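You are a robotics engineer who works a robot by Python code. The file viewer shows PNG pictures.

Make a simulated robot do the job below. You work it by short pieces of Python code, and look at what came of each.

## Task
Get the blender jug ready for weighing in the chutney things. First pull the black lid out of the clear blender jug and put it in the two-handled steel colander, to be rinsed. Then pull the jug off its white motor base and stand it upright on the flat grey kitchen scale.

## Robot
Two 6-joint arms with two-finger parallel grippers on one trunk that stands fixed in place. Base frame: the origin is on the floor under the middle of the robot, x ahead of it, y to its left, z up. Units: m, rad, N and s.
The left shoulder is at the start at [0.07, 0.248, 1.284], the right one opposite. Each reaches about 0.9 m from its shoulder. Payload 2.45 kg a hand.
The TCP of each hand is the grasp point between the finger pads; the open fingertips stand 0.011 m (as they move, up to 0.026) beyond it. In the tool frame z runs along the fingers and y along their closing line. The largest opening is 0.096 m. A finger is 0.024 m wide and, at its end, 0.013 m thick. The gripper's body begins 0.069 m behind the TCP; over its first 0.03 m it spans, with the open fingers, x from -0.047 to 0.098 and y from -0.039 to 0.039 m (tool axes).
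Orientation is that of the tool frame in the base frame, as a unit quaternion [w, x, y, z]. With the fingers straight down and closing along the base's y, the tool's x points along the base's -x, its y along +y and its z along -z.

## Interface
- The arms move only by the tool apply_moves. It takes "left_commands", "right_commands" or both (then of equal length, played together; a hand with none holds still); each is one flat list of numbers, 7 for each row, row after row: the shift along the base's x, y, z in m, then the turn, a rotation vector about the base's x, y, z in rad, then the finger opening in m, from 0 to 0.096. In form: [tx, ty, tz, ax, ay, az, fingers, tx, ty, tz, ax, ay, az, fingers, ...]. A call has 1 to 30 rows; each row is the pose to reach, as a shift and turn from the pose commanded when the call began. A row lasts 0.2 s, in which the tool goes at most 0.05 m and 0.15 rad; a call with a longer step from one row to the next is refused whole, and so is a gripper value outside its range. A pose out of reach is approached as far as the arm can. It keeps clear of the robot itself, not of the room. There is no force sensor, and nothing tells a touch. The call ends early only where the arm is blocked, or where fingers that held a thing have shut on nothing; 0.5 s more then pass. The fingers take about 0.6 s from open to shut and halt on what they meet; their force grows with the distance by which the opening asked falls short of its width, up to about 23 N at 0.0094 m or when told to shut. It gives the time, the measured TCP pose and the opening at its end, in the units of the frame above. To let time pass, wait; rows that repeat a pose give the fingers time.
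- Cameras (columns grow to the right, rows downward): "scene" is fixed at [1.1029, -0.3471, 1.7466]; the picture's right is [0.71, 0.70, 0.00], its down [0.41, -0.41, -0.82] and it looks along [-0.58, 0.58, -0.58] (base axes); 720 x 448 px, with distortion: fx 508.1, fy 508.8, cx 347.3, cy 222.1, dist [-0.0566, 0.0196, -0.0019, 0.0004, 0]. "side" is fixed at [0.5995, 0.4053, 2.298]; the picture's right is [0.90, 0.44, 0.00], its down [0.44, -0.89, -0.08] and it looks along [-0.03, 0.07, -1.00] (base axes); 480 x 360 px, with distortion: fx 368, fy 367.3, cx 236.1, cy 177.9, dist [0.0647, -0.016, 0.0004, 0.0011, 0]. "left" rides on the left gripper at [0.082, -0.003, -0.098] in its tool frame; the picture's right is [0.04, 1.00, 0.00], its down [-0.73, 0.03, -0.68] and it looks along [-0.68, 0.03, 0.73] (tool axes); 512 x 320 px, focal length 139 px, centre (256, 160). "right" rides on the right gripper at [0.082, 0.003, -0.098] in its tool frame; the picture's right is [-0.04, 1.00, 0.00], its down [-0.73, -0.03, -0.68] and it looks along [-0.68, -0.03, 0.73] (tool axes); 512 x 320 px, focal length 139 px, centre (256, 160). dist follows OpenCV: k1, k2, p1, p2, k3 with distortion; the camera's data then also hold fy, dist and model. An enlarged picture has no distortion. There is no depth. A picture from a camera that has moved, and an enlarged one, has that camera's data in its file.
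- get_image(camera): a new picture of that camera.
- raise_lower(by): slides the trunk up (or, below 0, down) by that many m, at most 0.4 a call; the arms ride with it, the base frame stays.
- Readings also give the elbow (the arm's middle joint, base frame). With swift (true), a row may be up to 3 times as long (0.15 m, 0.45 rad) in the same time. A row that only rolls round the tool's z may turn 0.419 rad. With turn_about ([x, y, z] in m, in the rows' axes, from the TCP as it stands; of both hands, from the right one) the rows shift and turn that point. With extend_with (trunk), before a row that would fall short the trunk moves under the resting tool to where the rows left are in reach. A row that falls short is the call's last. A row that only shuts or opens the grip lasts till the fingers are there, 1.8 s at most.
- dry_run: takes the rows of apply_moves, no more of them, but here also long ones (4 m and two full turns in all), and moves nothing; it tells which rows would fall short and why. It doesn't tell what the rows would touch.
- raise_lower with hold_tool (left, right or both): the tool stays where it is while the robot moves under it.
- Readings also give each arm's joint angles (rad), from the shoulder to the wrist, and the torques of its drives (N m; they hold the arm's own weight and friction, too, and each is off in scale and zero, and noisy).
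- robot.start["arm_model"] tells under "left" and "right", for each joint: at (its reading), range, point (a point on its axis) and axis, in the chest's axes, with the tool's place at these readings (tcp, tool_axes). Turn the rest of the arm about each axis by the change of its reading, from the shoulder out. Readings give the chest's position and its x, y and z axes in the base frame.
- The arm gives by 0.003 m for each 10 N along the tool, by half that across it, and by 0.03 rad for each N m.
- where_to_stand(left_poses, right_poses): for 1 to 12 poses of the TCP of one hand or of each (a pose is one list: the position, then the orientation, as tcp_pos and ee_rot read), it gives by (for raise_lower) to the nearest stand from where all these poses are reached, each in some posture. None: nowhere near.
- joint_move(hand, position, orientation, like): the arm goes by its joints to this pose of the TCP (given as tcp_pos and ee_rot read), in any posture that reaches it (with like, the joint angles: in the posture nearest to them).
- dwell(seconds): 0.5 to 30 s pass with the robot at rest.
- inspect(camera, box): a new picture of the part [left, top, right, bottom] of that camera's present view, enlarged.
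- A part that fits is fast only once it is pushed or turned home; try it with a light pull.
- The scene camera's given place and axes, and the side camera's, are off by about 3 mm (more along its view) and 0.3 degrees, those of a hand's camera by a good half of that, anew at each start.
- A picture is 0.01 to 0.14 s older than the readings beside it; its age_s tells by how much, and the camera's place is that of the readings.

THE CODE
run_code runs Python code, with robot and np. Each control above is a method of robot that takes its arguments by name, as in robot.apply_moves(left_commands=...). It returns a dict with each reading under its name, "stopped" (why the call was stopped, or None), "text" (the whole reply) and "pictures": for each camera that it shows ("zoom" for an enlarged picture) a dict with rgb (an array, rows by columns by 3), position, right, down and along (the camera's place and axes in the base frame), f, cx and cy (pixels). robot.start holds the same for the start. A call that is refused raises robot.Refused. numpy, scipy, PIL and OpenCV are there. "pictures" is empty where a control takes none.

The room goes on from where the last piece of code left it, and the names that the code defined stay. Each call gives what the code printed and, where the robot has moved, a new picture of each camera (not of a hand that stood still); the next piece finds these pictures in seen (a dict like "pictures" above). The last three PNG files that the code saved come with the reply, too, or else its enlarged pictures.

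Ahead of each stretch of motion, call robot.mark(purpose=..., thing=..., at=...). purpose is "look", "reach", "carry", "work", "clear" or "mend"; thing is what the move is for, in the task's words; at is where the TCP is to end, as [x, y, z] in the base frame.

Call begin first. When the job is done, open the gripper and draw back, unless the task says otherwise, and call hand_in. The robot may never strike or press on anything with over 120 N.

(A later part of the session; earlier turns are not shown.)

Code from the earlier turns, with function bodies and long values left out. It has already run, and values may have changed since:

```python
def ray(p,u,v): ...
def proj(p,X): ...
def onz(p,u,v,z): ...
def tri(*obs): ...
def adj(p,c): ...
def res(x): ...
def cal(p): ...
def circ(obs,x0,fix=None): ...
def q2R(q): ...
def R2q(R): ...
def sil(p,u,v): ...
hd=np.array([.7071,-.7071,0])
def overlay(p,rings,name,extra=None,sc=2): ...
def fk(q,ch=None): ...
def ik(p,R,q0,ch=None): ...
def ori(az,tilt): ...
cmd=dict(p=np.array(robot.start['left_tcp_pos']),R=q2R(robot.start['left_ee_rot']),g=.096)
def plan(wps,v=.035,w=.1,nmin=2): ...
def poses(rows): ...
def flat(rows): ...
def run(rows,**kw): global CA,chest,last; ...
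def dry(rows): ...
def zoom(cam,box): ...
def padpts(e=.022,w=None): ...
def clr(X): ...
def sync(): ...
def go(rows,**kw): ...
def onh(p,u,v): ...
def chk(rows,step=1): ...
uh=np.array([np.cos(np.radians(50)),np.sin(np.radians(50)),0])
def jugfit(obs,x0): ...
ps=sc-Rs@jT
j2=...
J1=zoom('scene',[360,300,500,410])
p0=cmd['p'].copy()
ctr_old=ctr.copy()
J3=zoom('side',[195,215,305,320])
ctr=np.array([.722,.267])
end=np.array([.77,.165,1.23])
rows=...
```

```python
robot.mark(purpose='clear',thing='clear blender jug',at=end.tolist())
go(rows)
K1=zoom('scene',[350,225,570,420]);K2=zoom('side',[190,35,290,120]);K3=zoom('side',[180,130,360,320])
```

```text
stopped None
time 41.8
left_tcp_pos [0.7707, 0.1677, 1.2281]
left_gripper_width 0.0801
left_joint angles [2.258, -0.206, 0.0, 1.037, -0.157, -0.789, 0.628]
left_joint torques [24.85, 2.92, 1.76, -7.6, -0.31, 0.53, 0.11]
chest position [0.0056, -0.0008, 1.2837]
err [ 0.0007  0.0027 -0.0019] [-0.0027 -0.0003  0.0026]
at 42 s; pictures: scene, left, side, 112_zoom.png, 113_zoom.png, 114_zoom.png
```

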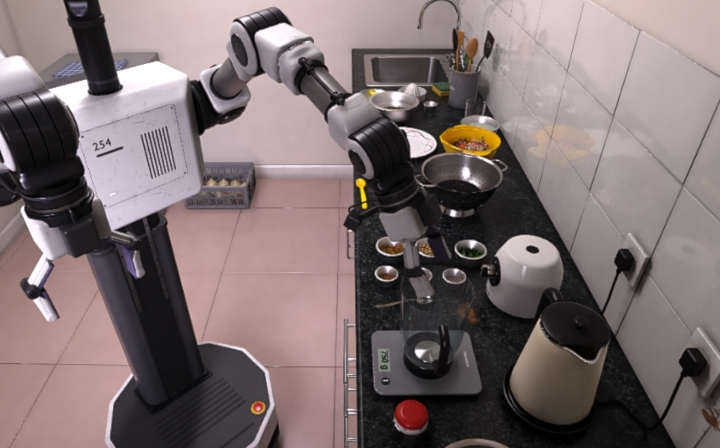

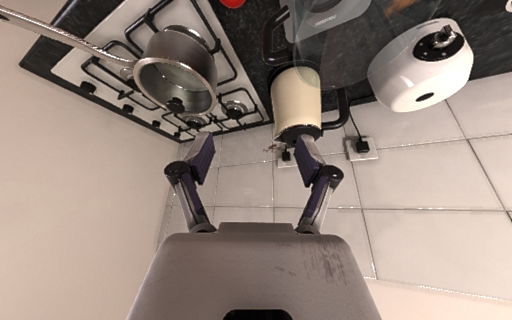

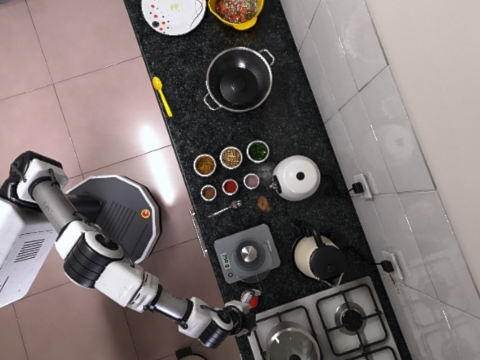

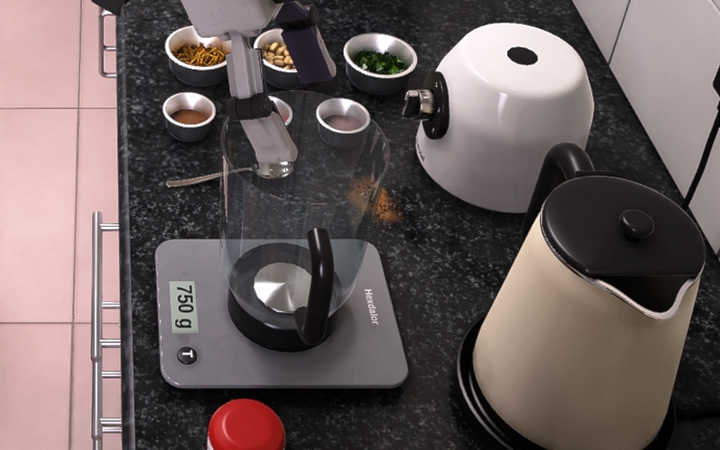

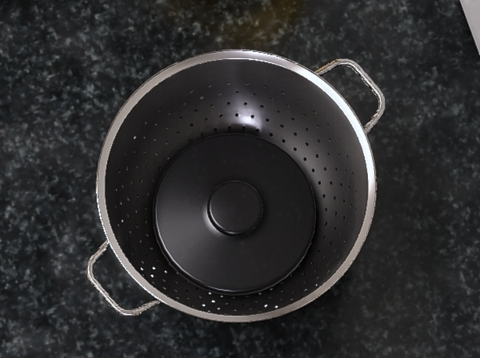

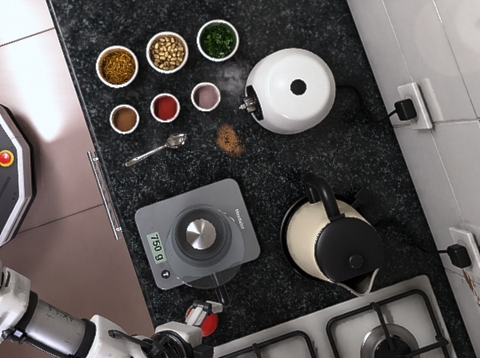

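Request:
hand_in()

```text
Handed in.
```

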